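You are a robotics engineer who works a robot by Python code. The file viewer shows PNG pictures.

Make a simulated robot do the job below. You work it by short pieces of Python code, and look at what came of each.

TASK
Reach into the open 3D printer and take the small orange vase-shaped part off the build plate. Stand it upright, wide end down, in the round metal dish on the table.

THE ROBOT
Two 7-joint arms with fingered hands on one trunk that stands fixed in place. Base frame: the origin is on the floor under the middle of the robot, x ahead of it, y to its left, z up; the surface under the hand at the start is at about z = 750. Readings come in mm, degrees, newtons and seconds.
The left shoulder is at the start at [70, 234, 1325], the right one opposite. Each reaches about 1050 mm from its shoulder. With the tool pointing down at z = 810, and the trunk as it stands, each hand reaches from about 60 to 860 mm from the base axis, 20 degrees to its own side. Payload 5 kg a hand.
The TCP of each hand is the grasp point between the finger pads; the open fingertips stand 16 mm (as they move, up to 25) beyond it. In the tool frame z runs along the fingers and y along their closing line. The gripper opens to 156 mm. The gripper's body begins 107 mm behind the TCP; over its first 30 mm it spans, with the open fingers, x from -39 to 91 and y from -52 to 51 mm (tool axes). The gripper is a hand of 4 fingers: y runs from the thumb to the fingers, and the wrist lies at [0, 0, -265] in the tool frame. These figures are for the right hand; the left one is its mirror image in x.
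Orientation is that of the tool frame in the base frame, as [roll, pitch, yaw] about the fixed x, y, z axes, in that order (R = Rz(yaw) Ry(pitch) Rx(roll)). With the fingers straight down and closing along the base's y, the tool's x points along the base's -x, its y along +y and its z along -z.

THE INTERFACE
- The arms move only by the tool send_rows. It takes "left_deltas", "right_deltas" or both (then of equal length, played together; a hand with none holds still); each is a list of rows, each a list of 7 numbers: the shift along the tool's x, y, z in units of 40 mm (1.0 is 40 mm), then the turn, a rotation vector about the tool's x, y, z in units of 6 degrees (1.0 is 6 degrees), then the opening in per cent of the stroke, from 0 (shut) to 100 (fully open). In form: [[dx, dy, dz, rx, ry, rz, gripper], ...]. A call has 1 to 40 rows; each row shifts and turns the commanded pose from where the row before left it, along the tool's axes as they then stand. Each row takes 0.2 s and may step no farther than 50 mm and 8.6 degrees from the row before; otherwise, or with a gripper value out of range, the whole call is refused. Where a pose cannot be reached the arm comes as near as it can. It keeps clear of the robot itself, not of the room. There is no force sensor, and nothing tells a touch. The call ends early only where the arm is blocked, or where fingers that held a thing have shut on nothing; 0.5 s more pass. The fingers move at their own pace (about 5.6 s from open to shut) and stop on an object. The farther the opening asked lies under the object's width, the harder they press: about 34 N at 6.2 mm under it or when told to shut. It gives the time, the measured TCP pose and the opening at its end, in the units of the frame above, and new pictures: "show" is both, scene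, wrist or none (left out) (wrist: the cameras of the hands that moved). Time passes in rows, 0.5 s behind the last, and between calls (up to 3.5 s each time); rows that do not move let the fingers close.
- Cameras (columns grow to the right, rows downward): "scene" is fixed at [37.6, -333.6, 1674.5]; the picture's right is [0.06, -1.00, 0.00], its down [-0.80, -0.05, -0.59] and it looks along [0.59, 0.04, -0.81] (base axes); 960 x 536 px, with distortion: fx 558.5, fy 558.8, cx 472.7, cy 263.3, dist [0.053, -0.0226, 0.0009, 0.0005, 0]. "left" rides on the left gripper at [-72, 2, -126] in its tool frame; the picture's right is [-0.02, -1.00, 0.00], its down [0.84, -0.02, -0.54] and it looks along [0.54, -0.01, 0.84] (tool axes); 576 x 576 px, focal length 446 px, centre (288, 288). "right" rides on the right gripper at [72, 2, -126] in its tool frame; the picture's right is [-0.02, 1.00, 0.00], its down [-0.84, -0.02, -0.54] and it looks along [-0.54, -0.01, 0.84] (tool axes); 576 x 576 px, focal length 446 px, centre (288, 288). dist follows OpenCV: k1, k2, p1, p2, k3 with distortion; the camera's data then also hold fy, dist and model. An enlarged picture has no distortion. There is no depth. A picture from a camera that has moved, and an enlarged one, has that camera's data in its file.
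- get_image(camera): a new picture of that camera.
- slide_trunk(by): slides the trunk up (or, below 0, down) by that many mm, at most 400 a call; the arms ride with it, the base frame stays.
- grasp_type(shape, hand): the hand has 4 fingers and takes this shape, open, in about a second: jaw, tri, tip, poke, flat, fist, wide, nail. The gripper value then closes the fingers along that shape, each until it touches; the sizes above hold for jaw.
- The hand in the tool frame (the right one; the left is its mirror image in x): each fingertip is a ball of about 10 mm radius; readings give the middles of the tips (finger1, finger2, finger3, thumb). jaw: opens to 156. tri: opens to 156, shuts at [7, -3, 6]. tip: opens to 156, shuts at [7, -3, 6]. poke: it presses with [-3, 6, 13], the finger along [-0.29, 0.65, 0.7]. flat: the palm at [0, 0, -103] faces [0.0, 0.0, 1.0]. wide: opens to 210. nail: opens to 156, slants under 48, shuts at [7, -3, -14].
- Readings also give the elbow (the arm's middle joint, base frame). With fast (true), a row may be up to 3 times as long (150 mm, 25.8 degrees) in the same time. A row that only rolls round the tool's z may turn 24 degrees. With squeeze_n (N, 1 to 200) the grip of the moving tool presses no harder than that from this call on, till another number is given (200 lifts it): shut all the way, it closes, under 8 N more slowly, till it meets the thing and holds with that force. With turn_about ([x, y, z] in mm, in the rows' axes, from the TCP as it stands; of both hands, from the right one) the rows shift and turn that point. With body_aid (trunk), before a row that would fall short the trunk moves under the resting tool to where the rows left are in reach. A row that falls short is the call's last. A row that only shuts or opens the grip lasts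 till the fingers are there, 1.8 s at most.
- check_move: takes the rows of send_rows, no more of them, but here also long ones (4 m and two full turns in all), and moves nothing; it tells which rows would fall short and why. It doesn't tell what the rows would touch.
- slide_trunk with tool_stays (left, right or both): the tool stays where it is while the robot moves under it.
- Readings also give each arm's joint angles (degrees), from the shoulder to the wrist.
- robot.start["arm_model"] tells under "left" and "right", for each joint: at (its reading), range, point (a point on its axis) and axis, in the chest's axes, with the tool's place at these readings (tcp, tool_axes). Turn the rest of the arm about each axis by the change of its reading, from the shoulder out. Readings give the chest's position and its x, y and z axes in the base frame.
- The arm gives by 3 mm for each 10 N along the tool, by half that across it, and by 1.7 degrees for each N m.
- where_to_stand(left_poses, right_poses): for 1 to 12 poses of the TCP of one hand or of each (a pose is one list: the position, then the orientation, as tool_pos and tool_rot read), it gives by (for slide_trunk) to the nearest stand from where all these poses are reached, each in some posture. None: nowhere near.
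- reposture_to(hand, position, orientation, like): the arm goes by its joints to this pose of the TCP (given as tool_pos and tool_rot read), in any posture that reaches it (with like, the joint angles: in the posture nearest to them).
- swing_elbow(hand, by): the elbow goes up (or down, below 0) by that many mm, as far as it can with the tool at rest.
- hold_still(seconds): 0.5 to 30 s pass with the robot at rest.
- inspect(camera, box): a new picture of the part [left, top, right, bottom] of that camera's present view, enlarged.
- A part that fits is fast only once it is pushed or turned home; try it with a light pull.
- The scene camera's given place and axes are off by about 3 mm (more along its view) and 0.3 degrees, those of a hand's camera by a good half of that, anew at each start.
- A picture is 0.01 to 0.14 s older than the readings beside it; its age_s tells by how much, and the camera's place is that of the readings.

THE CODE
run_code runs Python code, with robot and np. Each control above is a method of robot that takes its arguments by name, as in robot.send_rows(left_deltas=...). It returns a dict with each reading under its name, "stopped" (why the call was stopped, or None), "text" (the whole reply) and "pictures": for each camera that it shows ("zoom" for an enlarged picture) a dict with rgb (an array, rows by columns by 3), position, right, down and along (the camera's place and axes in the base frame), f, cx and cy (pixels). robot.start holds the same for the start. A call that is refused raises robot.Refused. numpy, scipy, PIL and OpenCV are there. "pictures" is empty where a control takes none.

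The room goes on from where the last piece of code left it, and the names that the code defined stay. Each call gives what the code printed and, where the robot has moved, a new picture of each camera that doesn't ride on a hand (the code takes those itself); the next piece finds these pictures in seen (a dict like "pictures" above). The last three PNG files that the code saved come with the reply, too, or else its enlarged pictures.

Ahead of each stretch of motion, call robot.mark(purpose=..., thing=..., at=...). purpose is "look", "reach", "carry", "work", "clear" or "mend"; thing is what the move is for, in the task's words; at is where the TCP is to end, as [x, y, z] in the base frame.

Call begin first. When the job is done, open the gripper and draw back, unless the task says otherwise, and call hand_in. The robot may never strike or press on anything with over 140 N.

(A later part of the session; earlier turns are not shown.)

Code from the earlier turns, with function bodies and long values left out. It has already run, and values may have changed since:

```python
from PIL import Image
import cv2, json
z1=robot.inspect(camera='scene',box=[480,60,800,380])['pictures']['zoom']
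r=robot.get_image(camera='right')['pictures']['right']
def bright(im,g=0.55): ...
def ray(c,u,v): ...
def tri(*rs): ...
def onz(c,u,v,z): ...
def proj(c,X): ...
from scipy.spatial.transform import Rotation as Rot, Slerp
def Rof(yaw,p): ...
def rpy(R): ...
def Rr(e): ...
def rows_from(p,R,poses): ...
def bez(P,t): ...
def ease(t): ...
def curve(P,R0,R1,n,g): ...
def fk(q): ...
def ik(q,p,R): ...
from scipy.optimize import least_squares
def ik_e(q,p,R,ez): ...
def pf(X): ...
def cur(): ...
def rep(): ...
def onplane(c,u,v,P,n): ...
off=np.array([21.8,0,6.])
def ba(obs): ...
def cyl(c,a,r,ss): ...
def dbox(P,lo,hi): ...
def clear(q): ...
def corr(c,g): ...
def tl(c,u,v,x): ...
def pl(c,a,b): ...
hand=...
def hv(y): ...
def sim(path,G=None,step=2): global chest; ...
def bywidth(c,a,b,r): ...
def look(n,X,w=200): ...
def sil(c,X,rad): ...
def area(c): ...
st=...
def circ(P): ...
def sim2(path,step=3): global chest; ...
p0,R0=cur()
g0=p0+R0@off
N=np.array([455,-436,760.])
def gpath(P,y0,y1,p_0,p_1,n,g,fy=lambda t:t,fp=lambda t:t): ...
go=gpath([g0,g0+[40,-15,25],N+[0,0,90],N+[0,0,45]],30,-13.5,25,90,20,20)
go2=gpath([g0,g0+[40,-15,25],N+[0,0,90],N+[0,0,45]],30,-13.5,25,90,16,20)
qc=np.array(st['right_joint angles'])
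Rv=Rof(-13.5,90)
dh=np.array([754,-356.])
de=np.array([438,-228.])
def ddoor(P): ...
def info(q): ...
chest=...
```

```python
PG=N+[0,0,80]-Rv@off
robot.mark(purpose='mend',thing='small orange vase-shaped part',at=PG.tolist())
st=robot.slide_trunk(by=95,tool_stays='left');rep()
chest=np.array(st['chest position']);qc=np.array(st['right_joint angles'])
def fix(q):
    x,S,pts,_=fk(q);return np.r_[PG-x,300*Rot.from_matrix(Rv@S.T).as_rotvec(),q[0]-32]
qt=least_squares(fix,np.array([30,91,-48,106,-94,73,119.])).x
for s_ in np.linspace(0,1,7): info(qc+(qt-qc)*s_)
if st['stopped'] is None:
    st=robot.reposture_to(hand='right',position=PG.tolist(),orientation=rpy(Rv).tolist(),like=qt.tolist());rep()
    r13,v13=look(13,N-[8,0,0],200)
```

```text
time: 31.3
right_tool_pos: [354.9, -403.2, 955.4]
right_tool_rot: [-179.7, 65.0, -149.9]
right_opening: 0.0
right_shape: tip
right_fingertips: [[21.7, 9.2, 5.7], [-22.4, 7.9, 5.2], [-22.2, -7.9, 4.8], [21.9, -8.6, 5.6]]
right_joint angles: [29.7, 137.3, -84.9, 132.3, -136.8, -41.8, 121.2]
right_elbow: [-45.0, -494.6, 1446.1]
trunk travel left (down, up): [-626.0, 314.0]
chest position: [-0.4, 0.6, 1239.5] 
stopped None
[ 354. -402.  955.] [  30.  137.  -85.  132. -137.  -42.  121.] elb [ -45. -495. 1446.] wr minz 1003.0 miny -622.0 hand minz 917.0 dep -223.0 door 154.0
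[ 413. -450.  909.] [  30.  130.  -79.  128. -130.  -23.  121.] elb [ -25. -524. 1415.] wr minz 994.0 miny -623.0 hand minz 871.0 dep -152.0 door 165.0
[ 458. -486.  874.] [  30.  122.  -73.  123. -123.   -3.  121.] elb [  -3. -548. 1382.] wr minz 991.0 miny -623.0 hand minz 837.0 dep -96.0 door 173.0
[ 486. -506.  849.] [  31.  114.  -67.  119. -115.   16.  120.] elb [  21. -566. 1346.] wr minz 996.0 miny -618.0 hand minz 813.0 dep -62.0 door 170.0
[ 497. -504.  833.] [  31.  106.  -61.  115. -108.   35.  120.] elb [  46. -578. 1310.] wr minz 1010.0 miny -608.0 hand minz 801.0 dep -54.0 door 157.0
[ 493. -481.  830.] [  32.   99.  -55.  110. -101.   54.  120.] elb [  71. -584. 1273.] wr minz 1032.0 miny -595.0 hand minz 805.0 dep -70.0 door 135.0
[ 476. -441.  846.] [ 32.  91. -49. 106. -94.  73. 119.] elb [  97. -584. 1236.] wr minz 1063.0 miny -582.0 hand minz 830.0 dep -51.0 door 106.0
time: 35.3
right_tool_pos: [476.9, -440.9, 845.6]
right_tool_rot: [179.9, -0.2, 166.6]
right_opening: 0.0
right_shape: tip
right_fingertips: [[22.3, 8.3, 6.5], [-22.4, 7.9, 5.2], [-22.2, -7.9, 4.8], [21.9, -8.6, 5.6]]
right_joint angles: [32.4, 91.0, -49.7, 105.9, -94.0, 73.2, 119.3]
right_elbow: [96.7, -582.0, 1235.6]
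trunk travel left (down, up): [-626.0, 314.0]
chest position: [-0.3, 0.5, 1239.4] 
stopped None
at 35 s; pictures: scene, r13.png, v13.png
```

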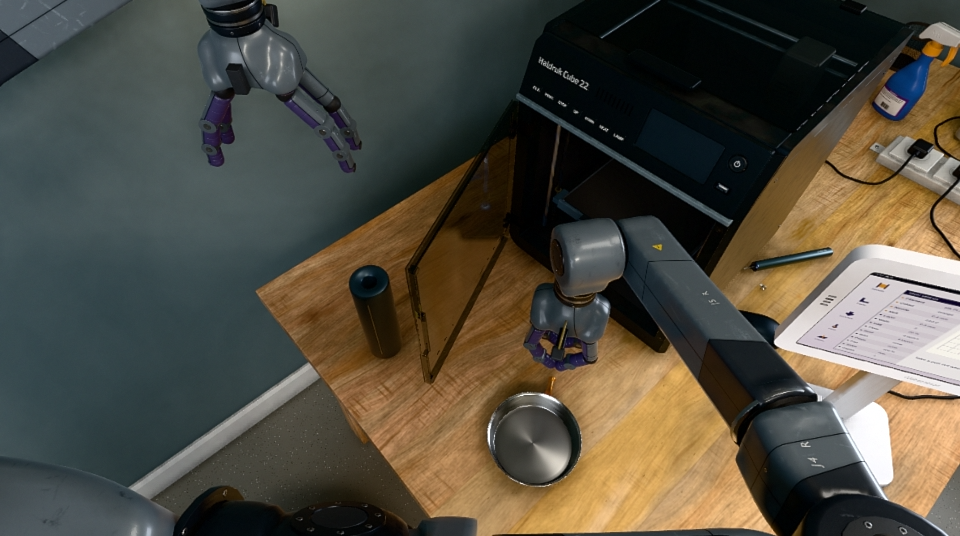

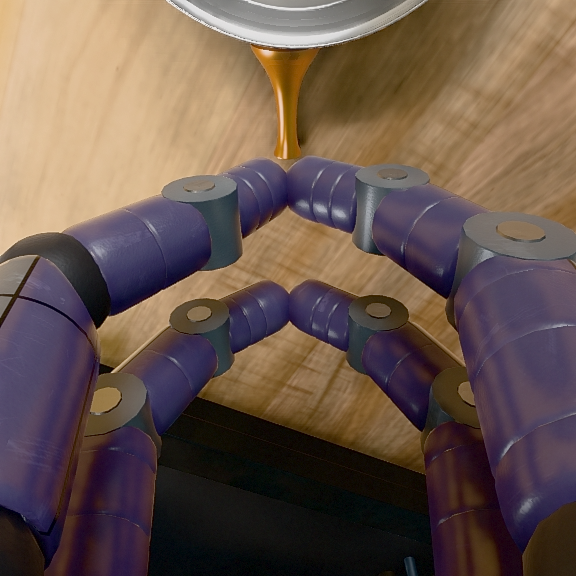

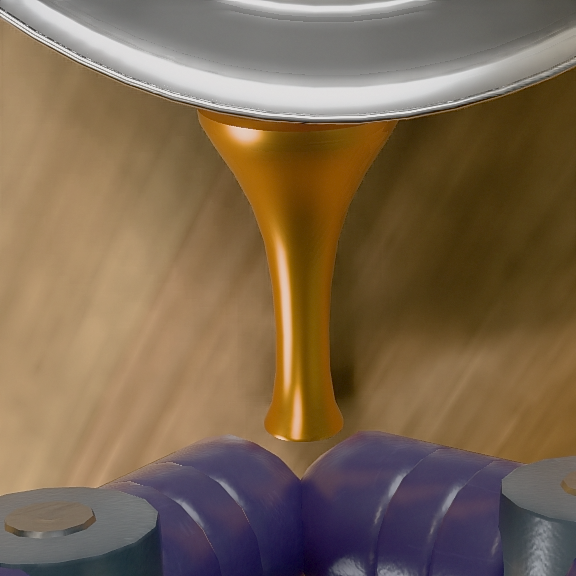

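```python
mo=onz(v13,304,424,756.7);sh=onz(v13,298,200,762);print('mouth',mo,bywidth(v13,(265,424),(343,423),6.75),'shoulder',sh,np.degrees(np.arctan2(*(mo-sh)[[1,0]])))
e3=robot.inspect(camera='scene',box=[510,330,600,420])['pictures']['zoom']
ya=np.degrees(np.arctan2(*(mo-sh)[[1,0]]));a_=hv(ya)
N=mo-13.5*a_;N[2]=760;print(N)
Rv=Rof(ya,90);p0,R0=cur()
tgt=N+[0,0,22]-Rv@off
path=curve([p0,tgt],R0,Rv,8,17)
robot.mark(purpose='mend',thing='small orange vase-shaped part',at=tgt.tolist())
st=robot.send_rows(right_deltas=rows_from(p0,R0,path),squeeze_n=10,show='none');rep();print(tgt)
r14,v14=look(14,N-[6,0,0],220)
e4=robot.inspect(camera='scene',box=[510,330,600,420])['pictures']['zoom'];Image.fromarray(bright(e4['rgb'],.8)).save('e4.png')
```

```text
mouth [ 468.5 -439.1  756.7] [ 470.8 -439.7  748.1] shoulder [ 434.8 -431.1  762. ] -13.316142232982203
[ 455.4 -436.   760. ]
time: 37.1
right_tool_pos: [476.7, -442.3, 788.9]
right_tool_rot: [179.9, -0.2, 166.6]
right_opening: 25.7
right_shape: tip
right_fingertips: [[21.3, 22.8, 6.2], [-21.9, 22.8, 7.4], [-22.3, -23.4, 6.8], [21.2, -23.6, 7.1]]
right_joint angles: [29.4, 86.9, -52.0, 102.4, -97.8, 68.7, 119.3]
right_elbow: [110.1, -582.9, 1211.7]
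right joints allow a turn about the tool's z of: [50.0, -290.0]
trunk travel left (down, up): [-626.0, 314.0]
chest position: [-0.4, 0.5, 1239.4] 
stopped None
[ 476.6 -441.   788. ]
at 37 s; pictures: scene, r14.png, v14.png, e4.png
```

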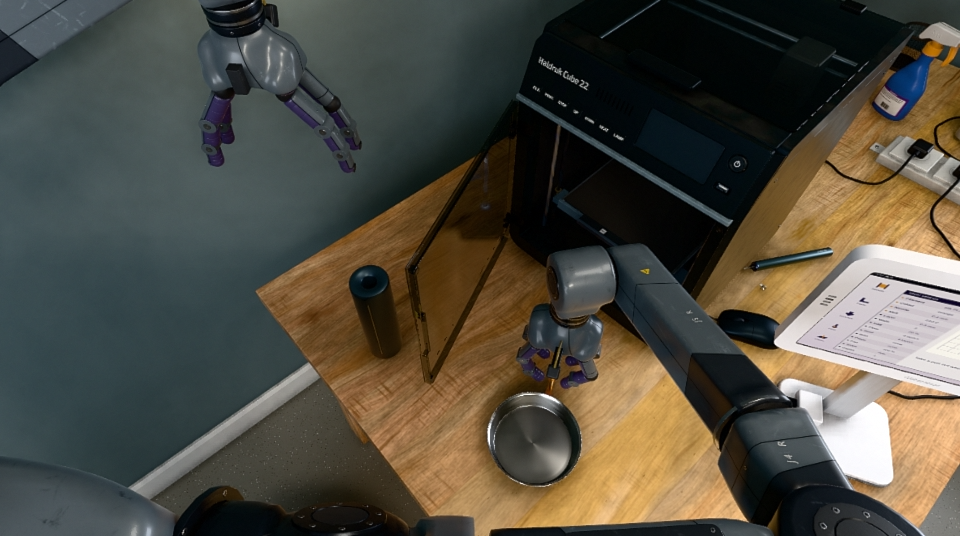

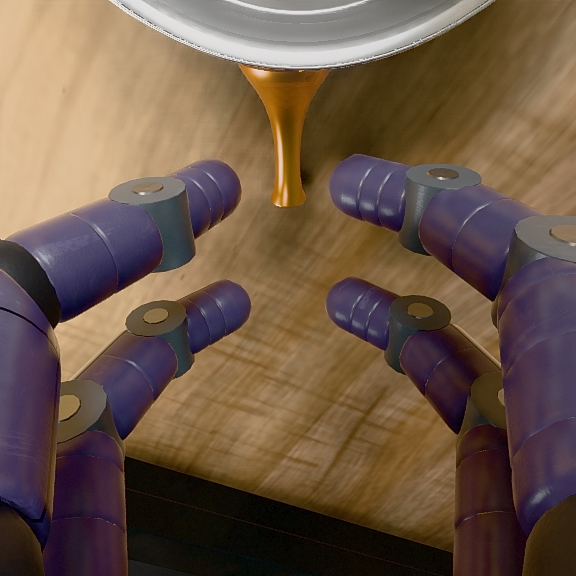

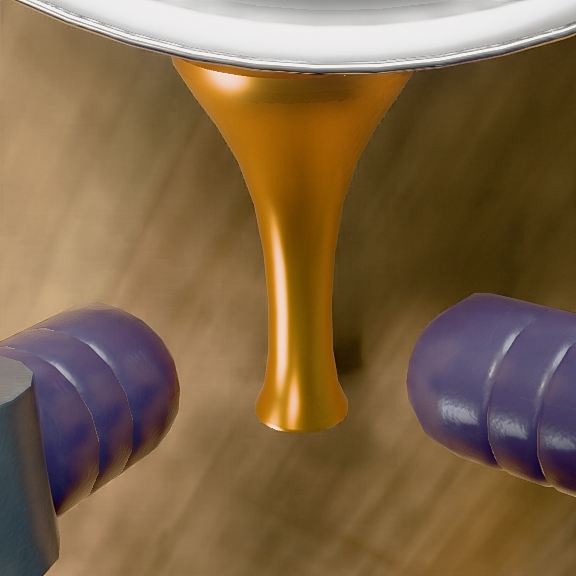

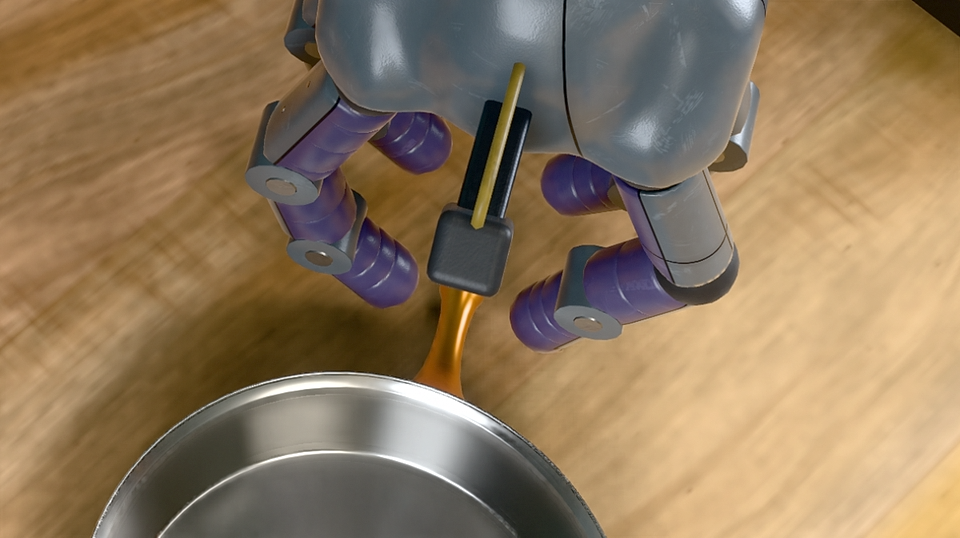

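```python
def ortho(c,z,x0,x1,y0,y1,s=0.5):
    xs,ys=np.meshgrid(np.arange(x0,x1,s),np.arange(y0,y1,s));uv=proj(c,np.c_[xs.ravel(),ys.ravel(),np.full(xs.size,float(z))]).astype(np.float32)
    g=cv2.cvtColor(c['rgb'],cv2.COLOR_RGB2GRAY).astype(np.float32)
    o=np.log(cv2.remap(g,uv[:,0].reshape(xs.shape),uv[:,1].reshape(xs.shape),cv2.INTER_LINEAR)+5)
    return cv2.GaussianBlur(o,(0,0),1.5)-cv2.GaussianBlur(o,(0,0),10)
for name,(x,y) in {'a':(570,-450),'b':(520,-450),'c':(455,-385),'d':(440,-490),'e':(565,-490)}.items():
    for c,cn in ((r14,'r14'),(r13,'r13')):
        t=ortho(c,750,x-14,x+14,y-14,y+14);im=ortho(r,750,x-26,x+26,y-26,y+26)
        m=cv2.matchTemplate(im,t,cv2.TM_CCOEFF_NORMED);j,i=np.unravel_index(m.argmax(),m.shape)
        X2=np.array([x+(i-24)*.5,y+(j-24)*.5,750])
        print(name,cn,round(float(m.max()),2),X2-[x,y,750],tri(ray(c,*proj(c,[x,y,750.])[0]),ray(r,*proj(r,X2)[0])))
p0,R0=cur()
print('mouth',onz(v14,302,410,756.7),bywidth(v14,(256,410),(348,408),6.75),tri(ray(v14,302,410),ray(v13,304,424)))
print('tips pred',proj(r14,[p0+R0@t for t in st['right_fingertips']]))
im=r14['rgb'].copy();im=cv2.resize(im,None,fx=3,fy=3,interpolation=cv2.INTER_CUBIC)
for t in ([22,23.1,6.4],[-22,23.1,6.4],[-22,-23.1,6.4],[22,-23.1,6.4]):
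    X=p0+R0@t;d=X-r14['position']
    for P in cyl(X,d,10,[0]):
        u,v=proj(r14,P)[0]*3;cv2.circle(im,(int(u),int(v)),2,(0,255,0),-1)
Image.fromarray(im[400:1100,450:1250]).save('tips.png')
```

```text
a r14 0.95 [ 2.5 -0.5  0. ] (array([ 573. , -450.3,  747.1]), [0.2, 0.2])
a r13 0.35 [-4.5 -2.   0. ] (array([ 565.4, -451. ,  754.8]), [1.9, 1.9])
b r14 0.93 [ 2.  -0.5  0. ] (array([ 522.3, -450.3,  747. ]), [0.3, 0.3])
b r13 0.52 [ 0.  -0.5  0. ] (array([ 520.2, -450.2,  749.4]), [0.2, 0.2])
c r14 0.13 [1.  0.5 0. ] (array([ 456. , -383.9,  746.8]), [0.3, 0.3])
c r13 0.22 [12. 10.  0.] (array([ 464. , -374.9,  727.4]), [7.2, 7.2])
d r14 0.63 [-10.  -3.   0.] (array([ 434.7, -491. ,  752.8]), [5.2, 5.2])
d r13 0.15 [-7.   3.5  0. ] (array([ 435.6, -486.7,  764.2]), [2.6, 2.6])
e r14 0.97 [ 2.5 -1.   0. ] (array([ 568. , -491. ,  747.1]), [0.3, 0.3])
e r13 0.31 [-1. -9.  0.] (array([ 568.2, -495.4,  741.6]), [3.9, 3.9])
mouth [ 467.  -439.1  756.7] [ 469.4 -439.7  750.1] (array([ 472.2, -440.3,  743.2]), [0.2, 0.2])
tips pred [[359.3 194.2]
 [351.5 307.1]
 [223.5 311.4]
 [208.3 196.9]]
at 37 s; pictures: tips.png
```

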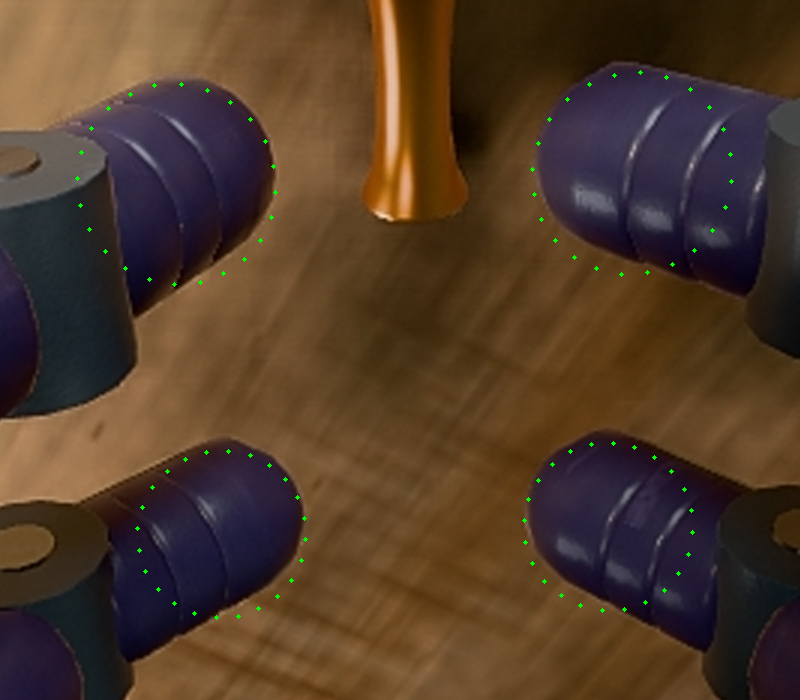

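```python
tgt=p0+np.array([-0.6,1.0,-22.2])
path=curve([p0,tgt],R0,R0,6,12)
robot.mark(purpose='mend',thing='small orange vase-shaped part',at=tgt.tolist())
st=robot.send_rows(right_deltas=rows_from(p0,R0,path),show='none');rep();print(tgt)
r15,v15=look(15,N-[6,0,0],220)
```

```text
time: 38.5
right_tool_pos: [477.2, -440.3, 767.6]
right_tool_rot: [179.9, -0.2, 166.6]
right_opening: 18.4
right_shape: tip
right_fingertips: [[21.9, 18.6, 5.1], [-22.1, 17.8, 5.4], [-21.4, -18.9, 6.3], [22.6, -18.5, 6.5]]
right_joint angles: [28.4, 85.4, -52.7, 101.0, -99.2, 67.2, 119.4]
right_elbow: [113.9, -582.4, 1200.7]
right joints allow a turn about the tool's z of: [50.0, -290.0]
trunk travel left (down, up): [-626.0, 314.0]
chest position: [-0.4, 0.5, 1239.4] 
stopped None
[ 476.1 -441.3  766.7]
at 39 s; pictures: scene, r15.png, v15.png
```

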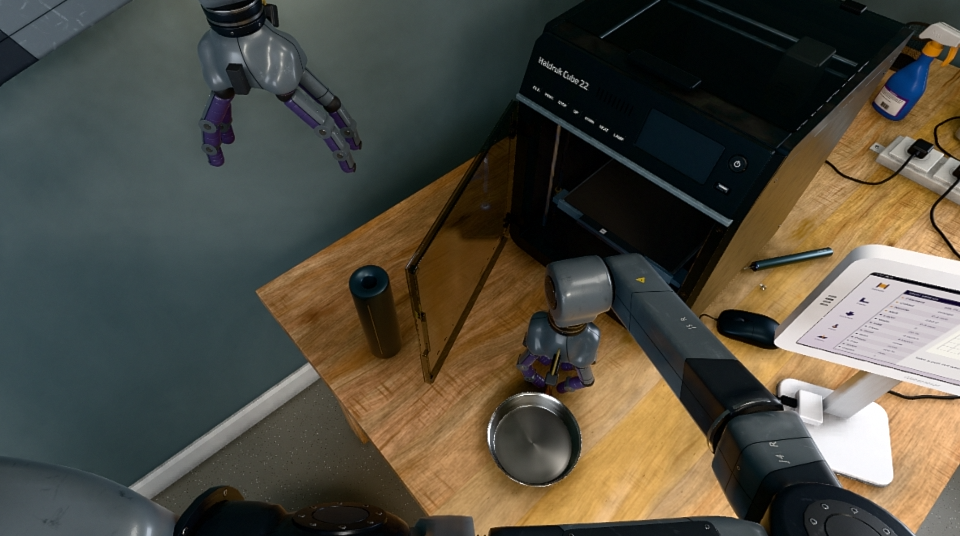

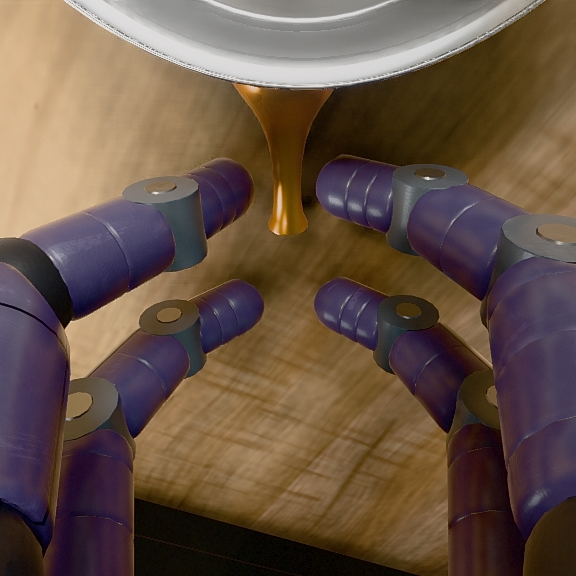

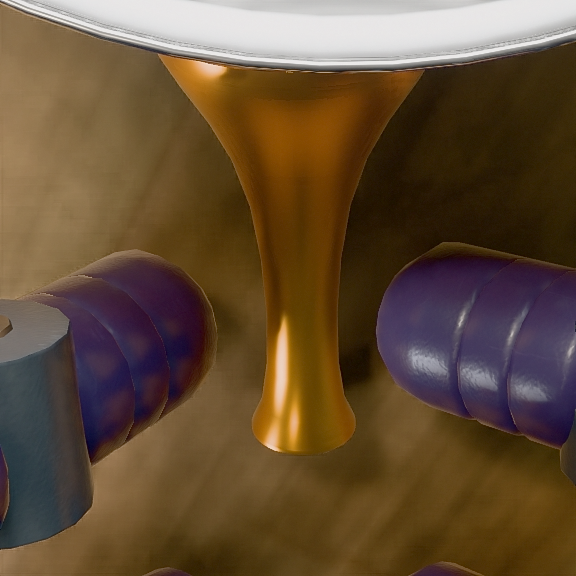

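```python
bx=[180,80,400,300]
a=robot.inspect(camera='right',box=bx)['pictures']['zoom']
p0,R0=cur()
robot.mark(purpose='mend',thing='small orange vase-shaped part',at=(p0-[0,0,2.5]).tolist())
st=robot.send_rows(right_deltas=[[0,.3/40,1.25/40,0,0,0,12]]*2,show='none');rep()
b=robot.inspect(camera='right',box=bx)['pictures']['zoom']
def shift(a,b,x0,y0,x1,y1,m=20):
    A=cv2.cvtColor(a['rgb'],cv2.COLOR_RGB2GRAY);B=cv2.cvtColor(b['rgb'],cv2.COLOR_RGB2GRAY)
    r_=cv2.matchTemplate(B[y0-m:y1+m,x0-m:x1+m],A[y0:y1,x0:x1],cv2.TM_CCOEFF_NORMED);r_=cv2.resize(r_,None,fx=10,fy=10,interpolation=cv2.INTER_CUBIC)
    j,i=np.unravel_index(r_.argmax(),r_.shape);return round((i-4.5)/10-m,1),round((j-4.5)/10-m,1),round(float(r_.max()),2)
print('vase',shift(a,b,250,340,360,465),'finger',shift(a,b,390,290,520,420),'thumb',shift(a,b,60,250,210,430))
Image.fromarray(np.hstack([bright(a['rgb'],.7),bright(b['rgb'],.7)])).save('cmp.png')
```

```text
time: 39.3
right_tool_pos: [477.2, -439.9, 767.3]
right_tool_rot: [-179.9, -0.1, 166.5]
right_opening: 19.1
right_shape: tip
right_fingertips: [[21.7, 17.9, 6.3], [-22.1, 17.8, 5.4], [-21.4, -18.9, 6.3], [22.6, -18.5, 6.5]]
right_joint angles: [28.4, 85.2, -52.7, 101.0, -99.5, 67.3, 119.6]
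right_elbow: [115.1, -583.8, 1199.4]
right joints allow a turn about the tool's z of: [50.0, -290.0]
trunk travel left (down, up): [-626.0, 314.0]
chest position: [0.9, -0.3, 1240.4] 
stopped None
vase (np.float64(-3.4), np.float64(1.8), 1.0) finger (np.float64(-0.2), np.float64(1.4), 0.99) thumb (np.float64(0.1), np.float64(0.4), 1.0)
at 39 s; pictures: scene, cmp.png
```

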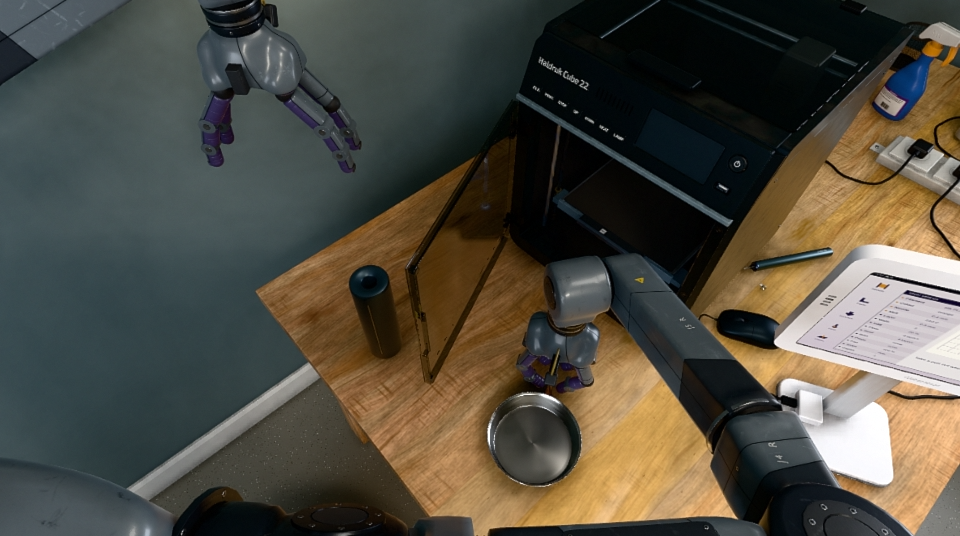

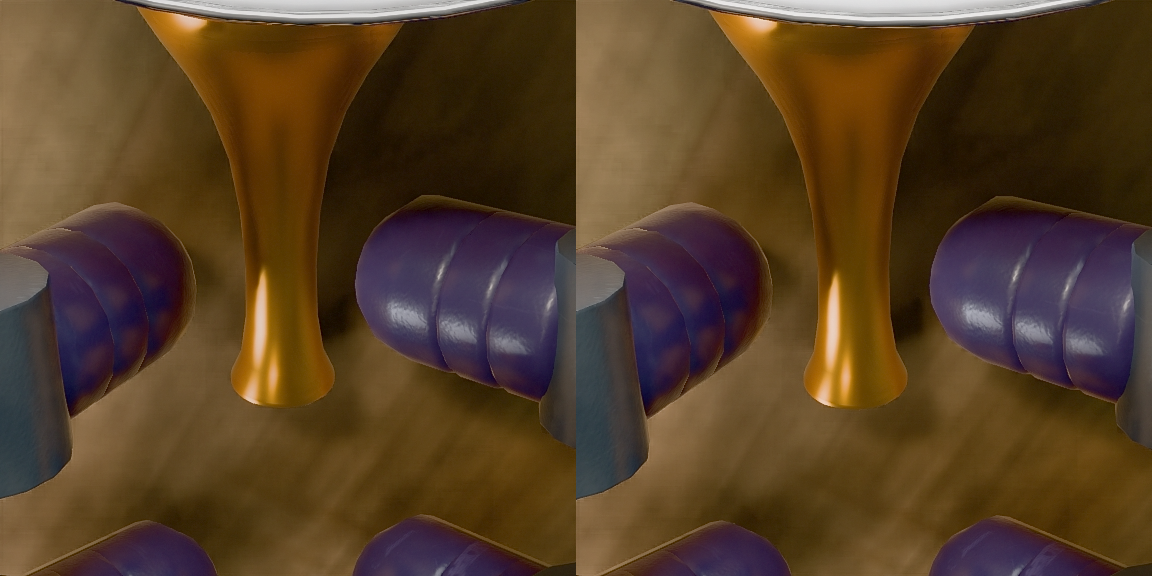

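```python
p0,R0=cur()
robot.mark(purpose='mend',thing='small orange vase-shaped part',at=p0.tolist())
st=robot.send_rows(right_deltas=[[0,0,-1/40,0,0,0,0]]+[[0,0,0,0,0,0,0]]*3,squeeze_n=10,show='none');rep()
c1=robot.inspect(camera='right',box=bx)['pictures']['zoom']
print('vase',shift(b,c1,235,350,330,420),'rim',shift(b,c1,130,10,450,40,10))
Image.fromarray(np.hstack([bright(b['rgb'],.7),bright(c1['rgb'],.7)])).save('cmp.png')
```

```text
time: 40.6
right_tool_pos: [475.6, -440.4, 768.2]
right_tool_rot: [-179.9, 0.0, 166.6]
right_opening: 1.2
right_shape: tip
right_fingertips: [[21.9, 12.1, 5.4], [-22.3, 8.4, 6.6], [-22.4, -7.7, 6.8], [21.3, -10.8, 5.7]]
right_joint angles: [28.4, 85.2, -52.7, 101.1, -99.5, 67.2, 119.7]
right_elbow: [115.1, -583.8, 1199.4]
right joints allow a turn about the tool's z of: [50.0, -290.0]
trunk travel left (down, up): [-626.0, 314.0]
chest position: [0.9, -0.3, 1240.3] 
stopped None
vase (np.float64(10.6), np.float64(-0.6), 0.99) rim (np.float64(-3.4), np.float64(-2.2), 0.84)
at 41 s; pictures: scene, cmp.png
```

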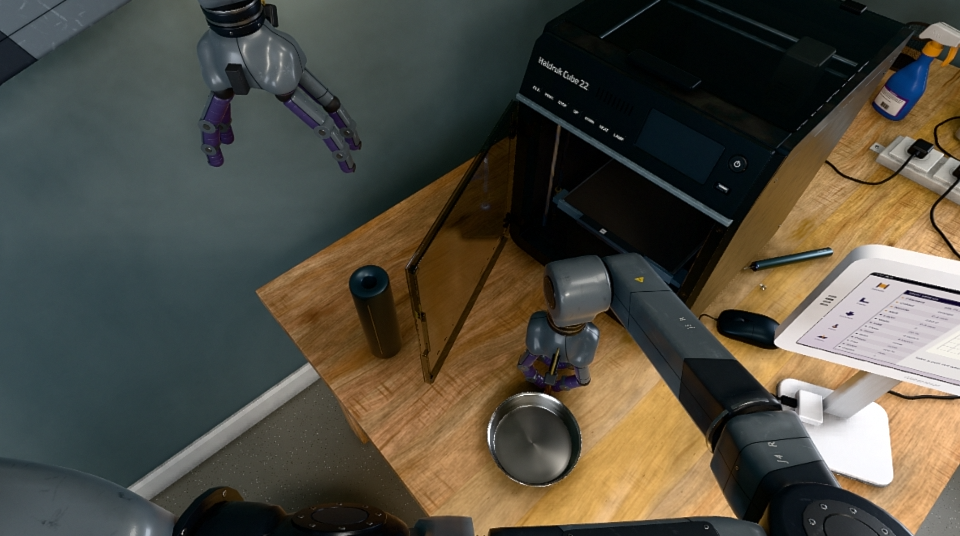

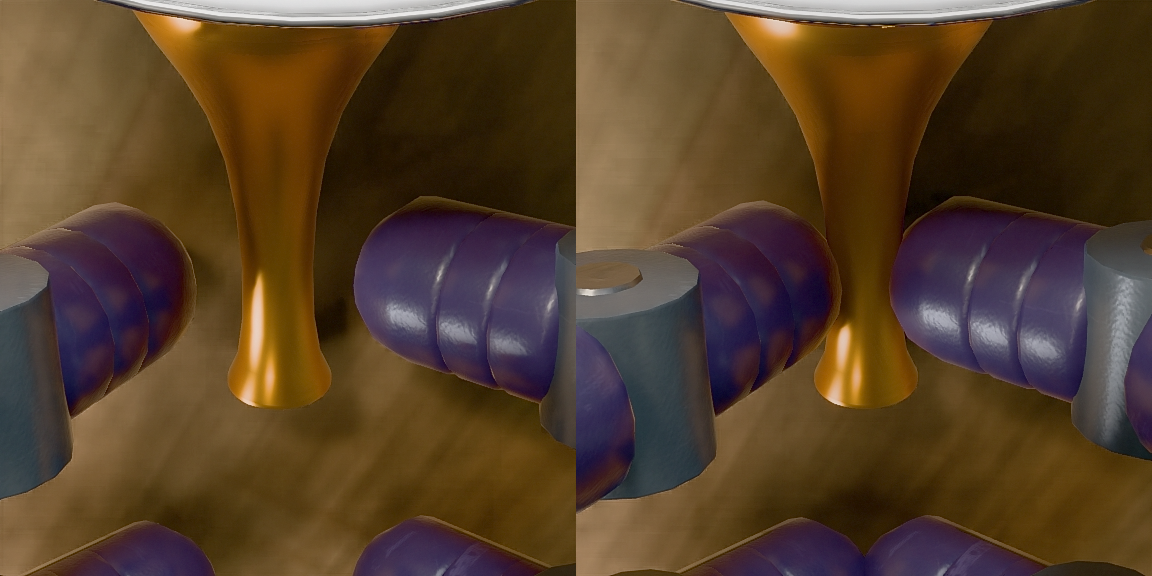

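```python
p0,R0=cur();Tpick=p0.copy()
tgt=p0+13*a_+[0,0,18]
path=curve([p0,p0+[0,0,6],p0+13*a_+[0,0,3],tgt],R0,R0,8,0)
robot.mark(purpose='carry',thing='small orange vase-shaped part',at=tgt.tolist())
st=robot.send_rows(right_deltas=rows_from(p0,R0,path),show='none');rep()
bx2=[170,30,410,270]
c2=robot.inspect(camera='right',box=bx)['pictures']['zoom'];d2=robot.inspect(camera='right',box=bx2)['pictures']['zoom']
st=robot.hold_still(seconds=2);rep()
c3=robot.inspect(camera='right',box=bx)['pictures']['zoom'];d3=robot.inspect(camera='right',box=bx2)['pictures']['zoom']
print(shift(c1,c2,250,335,330,405),shift(c2,c3,235,350,345,420))
Image.fromarray(np.hstack([bright(c1['rgb'],.7),bright(c2['rgb'],.7),bright(c3['rgb'],.7)])).save('cmp.png')
Image.fromarray(np.hstack([bright(d2['rgb'],.7),bright(d3['rgb'],.7),(np.abs(d2['rgb'].astype(int)-d3['rgb'])*4).clip(0,255).astype(np.uint8)])).save('cmp2.png')
```

```text
time: 42.5
right_tool_pos: [489.8, -442.9, 782.8]
right_tool_rot: [180.0, 0.0, 166.6]
right_opening: 1.2
right_shape: tip
right_fingertips: [[22.5, 12.1, 5.8], [-21.4, 7.4, 5.2], [-22.4, -7.1, 5.8], [22.2, -9.2, 6.2]]
right_joint angles: [29.9, 84.4, -51.4, 100.0, -99.0, 69.8, 118.7]
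right_elbow: [115.2, -580.3, 1196.9]
right joints allow a turn about the tool's z of: [50.0, -290.0]
trunk travel left (down, up): [-626.0, 314.0]
chest position: [0.5, -0.8, 1240.1] 
stopped None
time: 44.5
right_tool_pos: [489.7, -442.9, 782.7]
right_tool_rot: [180.0, 0.0, 166.6]
right_opening: 1.2
right_shape: tip
right_fingertips: [[22.5, 12.1, 5.8], [-21.4, 7.4, 5.2], [-22.4, -7.1, 5.8], [22.2, -9.2, 6.2]]
right_joint angles: [29.9, 84.4, -51.4, 100.0, -99.0, 69.8, 118.7]
right_elbow: [116.5, -580.4, 1198.2]
trunk travel left (down, up): [-626.0, 314.0]
chest position: [0.5, -0.8, 1240.1] 
stopped None
(np.float64(1.6), np.float64(0.6), 0.94) (np.float64(-0.1), np.float64(0.1), 1.0)
at 45 s; pictures: scene, cmp.png, cmp2.png
```

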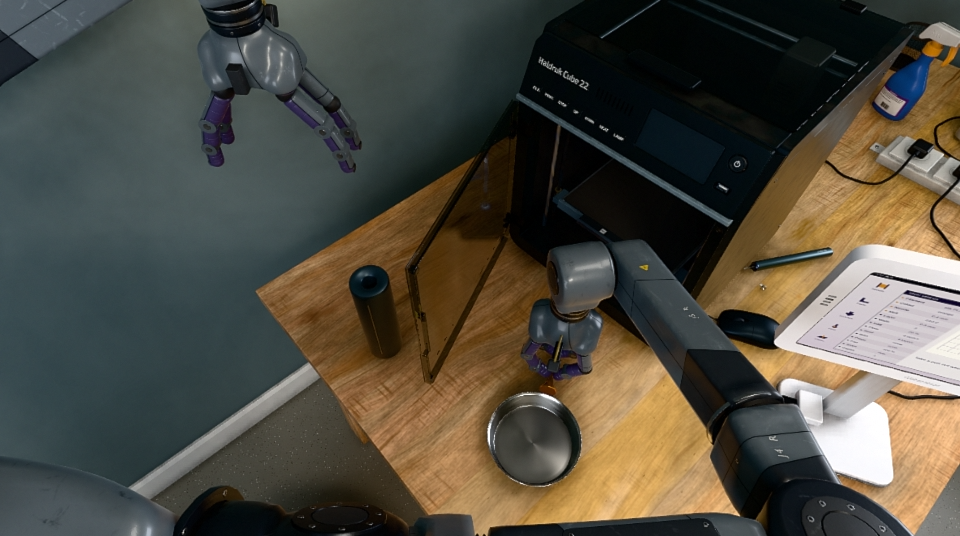

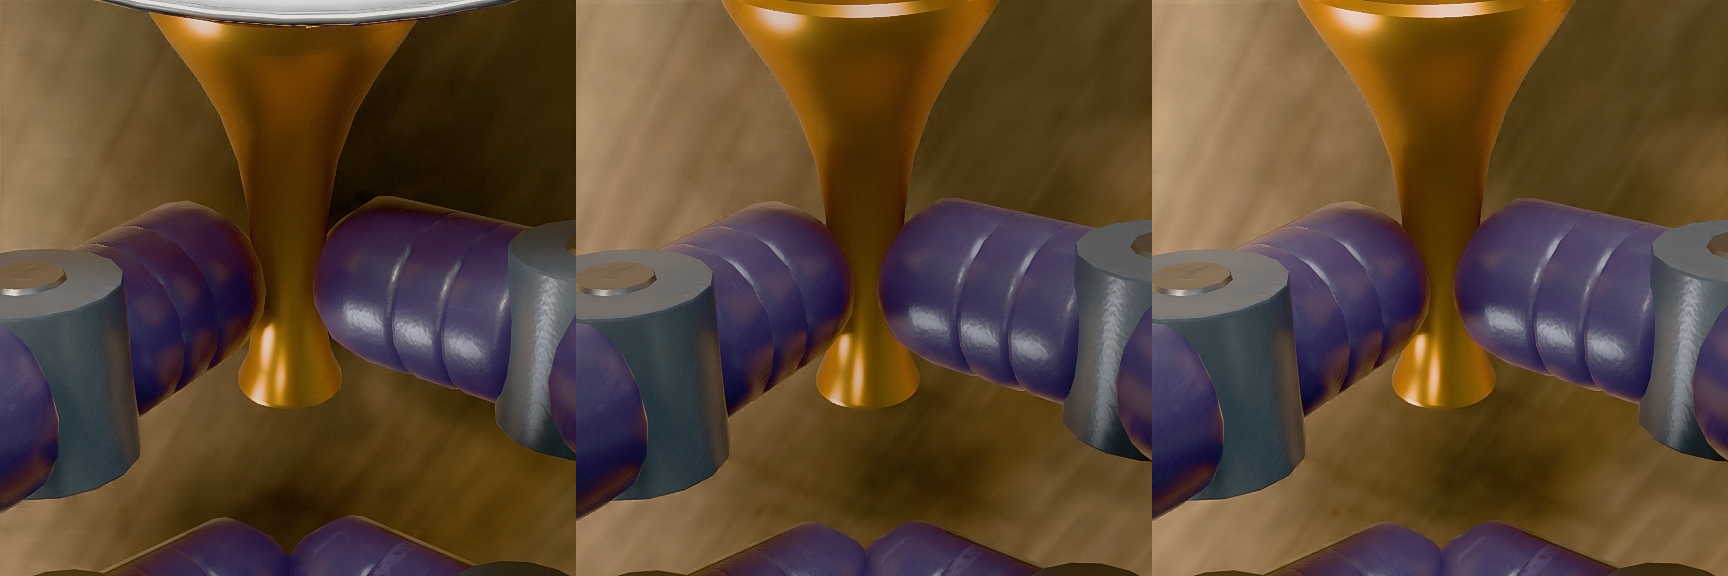

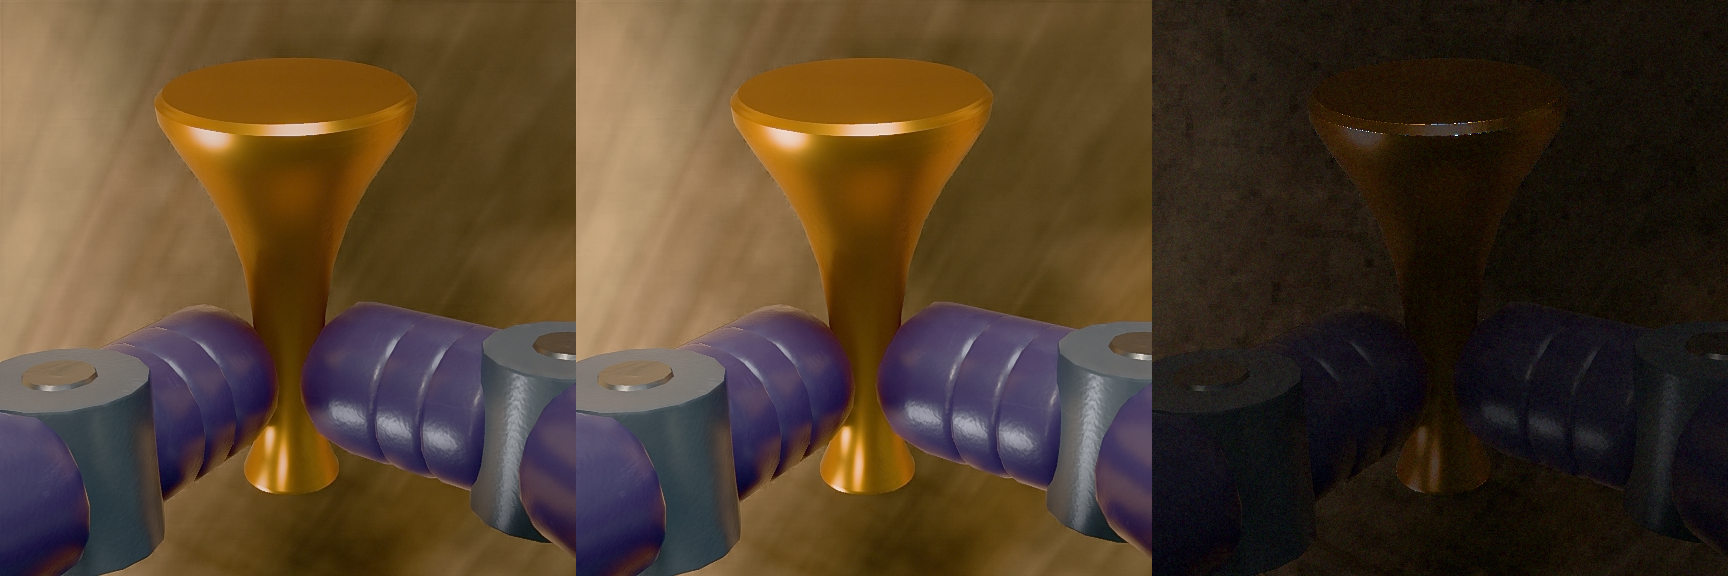

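```python
p0,R0=cur()
Ps=np.array(robot.start['right_tool_pos']);Rs=Rr(robot.start['right_tool_rot'])
for uv in ((603,178),(645,178),(605,165),(604,140),(648,142)):print('z1',uv,Rs.T@(onplane(corr(z1,'s'),*uv,Ps+88*Rs[:,0],Rs[:,0])-Ps))
P4=np.array([476.7,-442.3,788.9]);R4=Rr([179.9,-0.2,166.6])
for uv in ((430,280),(495,295),(445,210),(512,222)):print('e4',uv,R4.T@(onplane(corr(e4,'s'),*uv,P4+88*R4[:,0],R4[:,0])-P4))
def camfix(c):
    c=dict(c);c['position']=c['position']-3*cur()[1][:,2];return c
d=camfix(d3)
Bt=R0.T@(bywidth(d,(155,102),(417,97),14.4)-p0);Mt=R0.T@(bywidth(d,(244,470),(339,468),6.6)-p0)
print('base rim',Bt,'mouth',Mt,np.linalg.norm(Mt-Bt),np.degrees(np.arctan2((Mt-Bt)[2],-(Mt-Bt)[0])))
def fitbase(d,uvs,x0):
    rs=[ray(d,*uv) for uv in uvs]
    def f(x):
        n=R0@np.array([np.cos(x[3])*np.cos(x[4]),np.sin(x[4]),-np.sin(x[3])*np.cos(x[4])]);c=p0+R0@x[:3]
        return [np.linalg.norm(p+dd*((c-p)@n)/(dd@n)-c)-13.8 for p,dd in rs]
    s=least_squares(f,np.r_[x0,.16,0]);return s.x[:3],np.degrees(s.x[3:]),np.abs(s.fun).max()
print(fitbase(d,((160,94),(412,88),(286,58),(286,124.5),(200,69),(372,66),(200,116),(372,113)),Bt))
g0=p0+R0@off
for yd in (50,60,70):
    back=gpath([g0,g0+[0,0,55],[370,-410,860],[354,-400,830]],-13.4,yd,90,16,34,0,fy=lambda t:1-(1-t)**2.5,fp=lambda t:t**1.2)
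    Rf=Rof(yd,13)
    print(yd,robot.check_move(right_deltas=rows_from(p0,R0,back+[(np.array([354,-400,795])-Rf@off,Rf,0)]))['text'].split('\n')[0])
    sim2(back+[(np.array([354,-400,797])-Rf@off,Rf,0)],4)
```

```text
z1 (603, 178) [  88.    10.8 -130.5]
z1 (645, 178) [  88.   -11.2 -131.7]
z1 (605, 165) [  88.    12.9 -139.9]
z1 (604, 140) [  88.    19.1 -157.1]
z1 (648, 142) [  88.    -3.5 -156.9]
e4 (430, 280) [  88.    10.1 -130.8]
e4 (495, 295) [  88.    -5.8 -132.4]
e4 (445, 210) [  88.    10.5 -168.4]
e4 (512, 222) [  88.    -5.  -171.5]
base rim [54.6  2.   1. ] mouth [7.3 1.7 6.6] 47.619197032555476 6.730923571837754
(array([55.6,  2. ,  2. ]), array([6.9, 0.4]), np.float64(0.1536749604977352))
50 every row is in reach
[ 489.7 -442.7  783.1] [ 30.  84. -51. 100. -99.  70. 118.] dq 0.0 elb [ 118. -581. 1198.] wrist minz 1000.0 hand minz 767.0 maxdep -40.0
[ 489.  -439.3  793. ] [ 30.  87. -51. 103. -99.  67. 111.] dq 2.0 elb [ 110. -584. 1211.] wrist minz 1009.0 hand minz 776.0 maxdep -51.0
[ 480.8 -431.8  812. ] [ 28.  95. -53. 110. -96.  56.  97.] dq 4.0 elb [  86. -586. 1254.] wrist minz 1025.0 hand minz 791.0 maxdep -79.0
[ 459.9 -422.3  833.8] [ 29. 107. -61. 117. -82.  37.  72.] dq 8.0 elb [  46. -578. 1316.] wrist minz 1030.0 hand minz 807.0 maxdep -112.0
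[ 429.1 -413.1  851.9] [ 45. 116. -87. 121. -53.  25.  25.] dq 13.0 elb [ -16. -564. 1329.] wrist minz 987.0 hand minz 820.0 maxdep -146.0
[ 397.3 -406.1  861.7] [  68.  122. -114.  122.  -33.   32.  -12.] dq 7.0 elb [ -85. -547. 1288.] wrist minz 940.0 hand minz 826.0 maxdep -174.0
[ 372.8 -401.9  862.3] [  81.  127. -130.  118.  -22.   42.  -32.] dq 4.0 elb [-120. -531. 1248.] wrist minz 892.0 hand minz 825.0 maxdep -195.0
[ 359.1 -400.2  857.2] [  89.  128. -140.  113.  -15.   50.  -42.] dq 2.0 elb [-130. -524. 1217.] wrist minz 848.0 hand minz 811.0 maxdep -205.0
[ 354.3 -399.8  852.8] [  94.  128. -145.  111.  -12.   54.  -47.] dq 1.0 elb [-130. -522. 1201.] wrist minz 824.0 hand minz 795.0 maxdep -209.0
[ 353.4 -400.7  819.6] [  92.  120. -147.  107.    2.   56.  -60.] dq 13.0 elb [ -89. -547. 1206.] wrist minz 811.0 hand minz 755.0 maxdep -186.0
60 every row is in reach
[ 489.7 -442.7  783.1] [ 30.  84. -51. 100. -99.  70. 118.] dq 0.0 elb [ 118. -581. 1198.] wrist minz 1000.0 hand minz 767.0 maxdep -40.0
[ 489.  -438.7  793. ] [ 30.  87. -51. 103. -99.  67. 110.] dq 3.0 elb [ 110. -584. 1211.] wrist minz 1009.0 hand minz 776.0 maxdep -52.0
[ 480.5 -430.5  812. ] [ 28.  95. -53. 110. -95.  56.  93.] dq 5.0 elb [  85. -586. 1254.] wrist minz 1025.0 hand minz 791.0 maxdep -78.0
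[ 458.9 -420.5  833.8] [ 29. 107. -62. 116. -79.  37.  62.] dq 10.0 elb [  47. -578. 1314.] wrist minz 1025.0 hand minz 807.0 maxdep -108.0
[ 427.6 -411.5  851.9] [ 45. 115. -86. 119. -48.  30.  14.] dq 12.0 elb [ -10. -567. 1324.] wrist minz 984.0 hand minz 820.0 maxdep -147.0
[ 395.9 -405.   861.7] [  61.  118. -108.  118.  -28.   38.  -20.] dq 7.0 elb [ -56. -559. 1298.] wrist minz 942.0 hand minz 826.0 maxdep -168.0
[ 371.9 -401.3  862.3] [  70.  119. -121.  114.  -16.   49.  -39.] dq 4.0 elb [ -71. -556. 1273.] wrist minz 896.0 hand minz 825.0 maxdep -164.0
[ 358.8 -400.   857.2] [  76.  117. -131.  109.   -7.   57.  -50.] dq 2.0 elb [ -66. -559. 1253.] wrist minz 854.0 hand minz 811.0 maxdep -167.0
[ 354.3 -399.8  852.8] [  78.  115. -136.  107.   -2.   61.  -55.] dq 1.0 elb [ -58. -563. 1242.] wrist minz 832.0 hand minz 795.0 maxdep -169.0
[ 353.5 -400.8  819.6] [  83.  108. -146.  101.    6.   64.  -63.] dq 9.0 elb [ -25. -573. 1225.] wrist minz 794.0 hand minz 755.0 maxdep -170.0
70 every row is in reach
[ 489.7 -442.7  783.1] [ 30.  84. -51. 100. -99.  70. 118.] dq 0.0 elb [ 118. -581. 1198.] wrist minz 1000.0 hand minz 767.0 maxdep -40.0
[ 489.  -438.2  793. ] [ 30.  87. -51. 103. -99.  67. 109.] dq 3.0 elb [ 110. -584. 1211.] wrist minz 1009.0 hand minz 776.0 maxdep -52.0
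[ 480.1 -429.2  812. ] [ 28.  95. -53. 109. -94.  56.  89.] dq 6.0 elb [  85. -586. 1254.] wrist minz 1025.0 hand minz 791.0 maxdep -77.0
[ 457.7 -418.8  833.8] [ 30. 107. -63. 115. -75.  39.  53.] dq 11.0 elb [  47. -579. 1311.] wrist minz 1020.0 hand minz 807.0 maxdep -103.0
[ 425.9 -410.1  851.9] [ 43. 113. -84. 116. -46.  35.   5.] dq 11.0 elb [   0. -571. 1320.] wrist minz 983.0 hand minz 820.0 maxdep -144.0
[ 394.4 -404.1  861.7] [  54.  114. -100.  114.  -27.   45.  -26.] dq 6.0 elb [ -27. -568. 1303.] wrist minz 943.0 hand minz 826.0 maxdep -140.0
[ 371.  -400.8  862.3] [  59.  112. -111.  109.  -14.   56.  -43.] dq 4.0 elb [ -27. -571. 1284.] wrist minz 898.0 hand minz 825.0 maxdep -128.0
[ 358.4 -399.8  857.2] [  62.  109. -119.  104.   -5.   64.  -53.] dq 2.0 elb [ -12. -576. 1267.] wrist minz 858.0 hand minz 811.0 maxdep -126.0
[ 354.2 -399.8  852.8] [  62.  106. -122.  101.    0.   68.  -58.] dq 1.0 elb [   0. -579. 1257.] wrist minz 835.0 hand minz 795.0 maxdep -126.0
[ 353.7 -400.9  819.6] [  62.   99. -128.   96.    7.   71.  -65.] dq 7.0 elb [  34. -585. 1237.] wrist minz 796.0 hand minz 755.0 maxdep -126.0
at 45 s; pictures: scene
```

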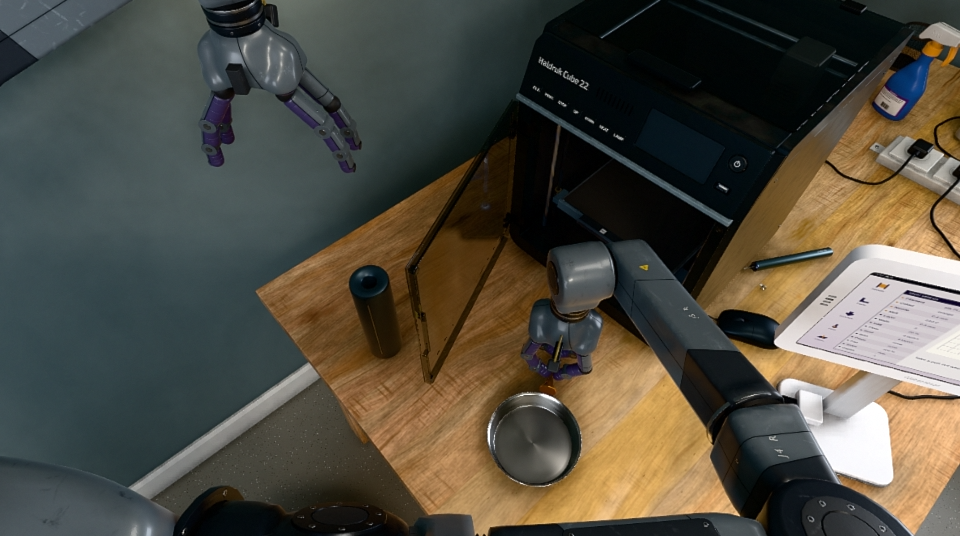

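```python
Bt=np.array([55.6,2,2.5]);ax_t=np.array([np.cos(np.radians(7)),0,-np.sin(np.radians(7))])
vpts=np.vstack([cyl(Bt,ax_t,14.2,[0]),cyl(Bt,ax_t,6.7,[-49])])
DC=np.array([351.4,-405.])
def rimclear(P):
    rr=np.linalg.norm(P[:,:2]-DC,axis=1);return np.hypot(rr-74,np.maximum(P[:,2]-790,0)).min()
YD,PD=62,12.5;Rf=Rof(YD,PD)
low=(vpts@Rf.T)[:,2].min()
TF=np.r_[DC-(Rf@Bt)[:2],759.6-low];print('TF',TF)
gF=TF+Rf@off+[0,0,24]
back=gpath([g0,g0+[3,0,85],gF+[10,-3,50],gF],-13.4,YD,90,PD,40,0,fy=lambda t:1-(1-t)**2.2,fp=lambda t:t**1.15)
print([int(rimclear(p+vpts@R.T)) for p,R,g in back]);print([int(rimclear(p+hand@R.T)) for p,R,g in back+[(TF,Rf,0)]])
sim2(back+[(TF,Rf,0)],4)
rows=rows_from(p0,R0,back)
c=robot.check_move(right_deltas=rows)['text'];print(c)
if c.startswith('every row') and min(rimclear(p+vpts@R.T) for p,R,g in back)>6:
    robot.mark(purpose='carry',thing='small orange vase-shaped part',at=back[-1][0].tolist())
    st=robot.send_rows(right_deltas=rows,show='none');rep();print(back[-1][0],rpy(Rf))
    r16=robot.get_image(camera='right')['pictures']['right'];Image.fromarray(bright(r16['rgb'],.7)).save('r16.png')
    d4=robot.inspect(camera='right',box=bx2)['pictures']['zoom'];Image.fromarray(bright(d4['rgb'],.7)).save('d4.png')
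    e5=robot.inspect(camera='scene',box=[475,380,595,500])['pictures']['zoom'];Image.fromarray(bright(e5['rgb'],.8)).save('e5.png')
```

```text
TF [ 357.7 -397.5  819.2]
[12, 12, 12, 11, 11, 10, 9, 8, 9, 10, 12, 14, 17, 20, 22, 25, 27, 29, 31, 33, 35, 37, 39, 41, 43, 45, 47, 49, 51, 52, 53, 55, 56, 57, 58, 58, 59, 59, 59, 59]
[37, 36, 36, 35, 34, 32, 30, 27, 25, 24, 24, 24, 25, 28, 31, 35, 39, 43, 46, 46, 45, 45, 45, 45, 45, 46, 46, 45, 44, 42, 41, 39, 37, 34, 32, 29, 28, 26, 25, 25, 3]
[ 489.7 -442.8  783.2] [ 30.  84. -51. 100. -99.  70. 118.] dq 0.0 elb [ 118. -581. 1198.] wrist minz 1000.0 hand minz 767.0 maxdep -40.0
[ 489.7 -440.1  794. ] [ 30.  87. -51. 103. -99.  68. 113.] dq 2.0 elb [ 111. -583. 1210.] wrist minz 1010.0 hand minz 777.0 maxdep -49.0
[ 485.5 -433.8  814.6] [ 29.  93. -52. 108. -96.  60. 102.] dq 3.0 elb [  91. -586. 1244.] wrist minz 1028.0 hand minz 794.0 maxdep -71.0
[ 472.1 -424.7  837.8] [ 29. 104. -57. 115. -88.  45.  82.] dq 6.0 elb [  59. -582. 1298.] wrist minz 1043.0 hand minz 813.0 maxdep -98.0
[ 449.2 -414.7  857.3] [ 36. 113. -72. 119. -66.  30.  45.] dq 11.0 elb [  15. -570. 1334.] wrist minz 1021.0 hand minz 828.0 maxdep -129.0
[ 421.2 -406.   868.6] [ 55. 117. -96. 121. -42.  32.   3.] dq 9.0 elb [ -40. -561. 1314.] wrist minz 978.0 hand minz 835.0 maxdep -156.0
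[ 394.7 -399.8  870.4] [  67.  119. -113.  117.  -27.   41.  -23.] dq 5.0 elb [ -69. -555. 1284.] wrist minz 935.0 hand minz 834.0 maxdep -168.0
[ 374.7 -396.8  864.2] [  75.  118. -125.  112.  -16.   51.  -39.] dq 3.0 elb [ -72. -557. 1259.] wrist minz 887.0 hand minz 827.0 maxdep -160.0
[ 363.2 -396.4  854.1] [  80.  115. -134.  107.   -8.   59.  -50.] dq 2.0 elb [ -60. -562. 1240.] wrist minz 844.0 hand minz 804.0 maxdep -158.0
[ 358.5 -397.1  845.5] [  83.  112. -141.  103.   -1.   64.  -56.] dq 1.0 elb [ -44. -568. 1228.] wrist minz 815.0 hand minz 783.0 maxdep -158.0
[ 357.7 -397.5  819.2] [  84.  107. -147.  100.    5.   65.  -63.] dq 5.0 elb [ -16. -576. 1221.] wrist minz 790.0 hand minz 753.0 maxdep -160.0
every row is in reach
right fingertips at the last pose, as now bent (base frame): [[346.0, -391.0, 820.0], [355.0, -385.0, 863.0], [367.0, -391.0, 863.0], [365.0, -400.0, 820.0]]
time: 53.0
right_tool_pos: [356.4, -397.5, 843.0]
right_tool_rot: [-179.9, 77.7, -118.1]
right_opening: 1.1
right_shape: tip
right_fingertips: [[22.5, 12.1, 5.8], [-21.4, 7.4, 5.2], [-22.4, -7.1, 5.8], [22.2, -9.2, 6.2]]
right_joint angles: [63.8, 106.3, -128.9, 104.1, 10.3, 65.4, -65.3]
right_elbow: [-7.0, -577.9, 1257.3]
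right joints allow a turn about the tool's z of: [240.0, -110.0]
trunk travel left (down, up): [-626.0, 314.0]
chest position: [0.3, -0.9, 1240.5] 
stopped None
[ 357.7 -397.5  843.2] [-180.    77.5 -118. ]
at 53 s; pictures: scene, r16.png, d4.png, e5.png
```

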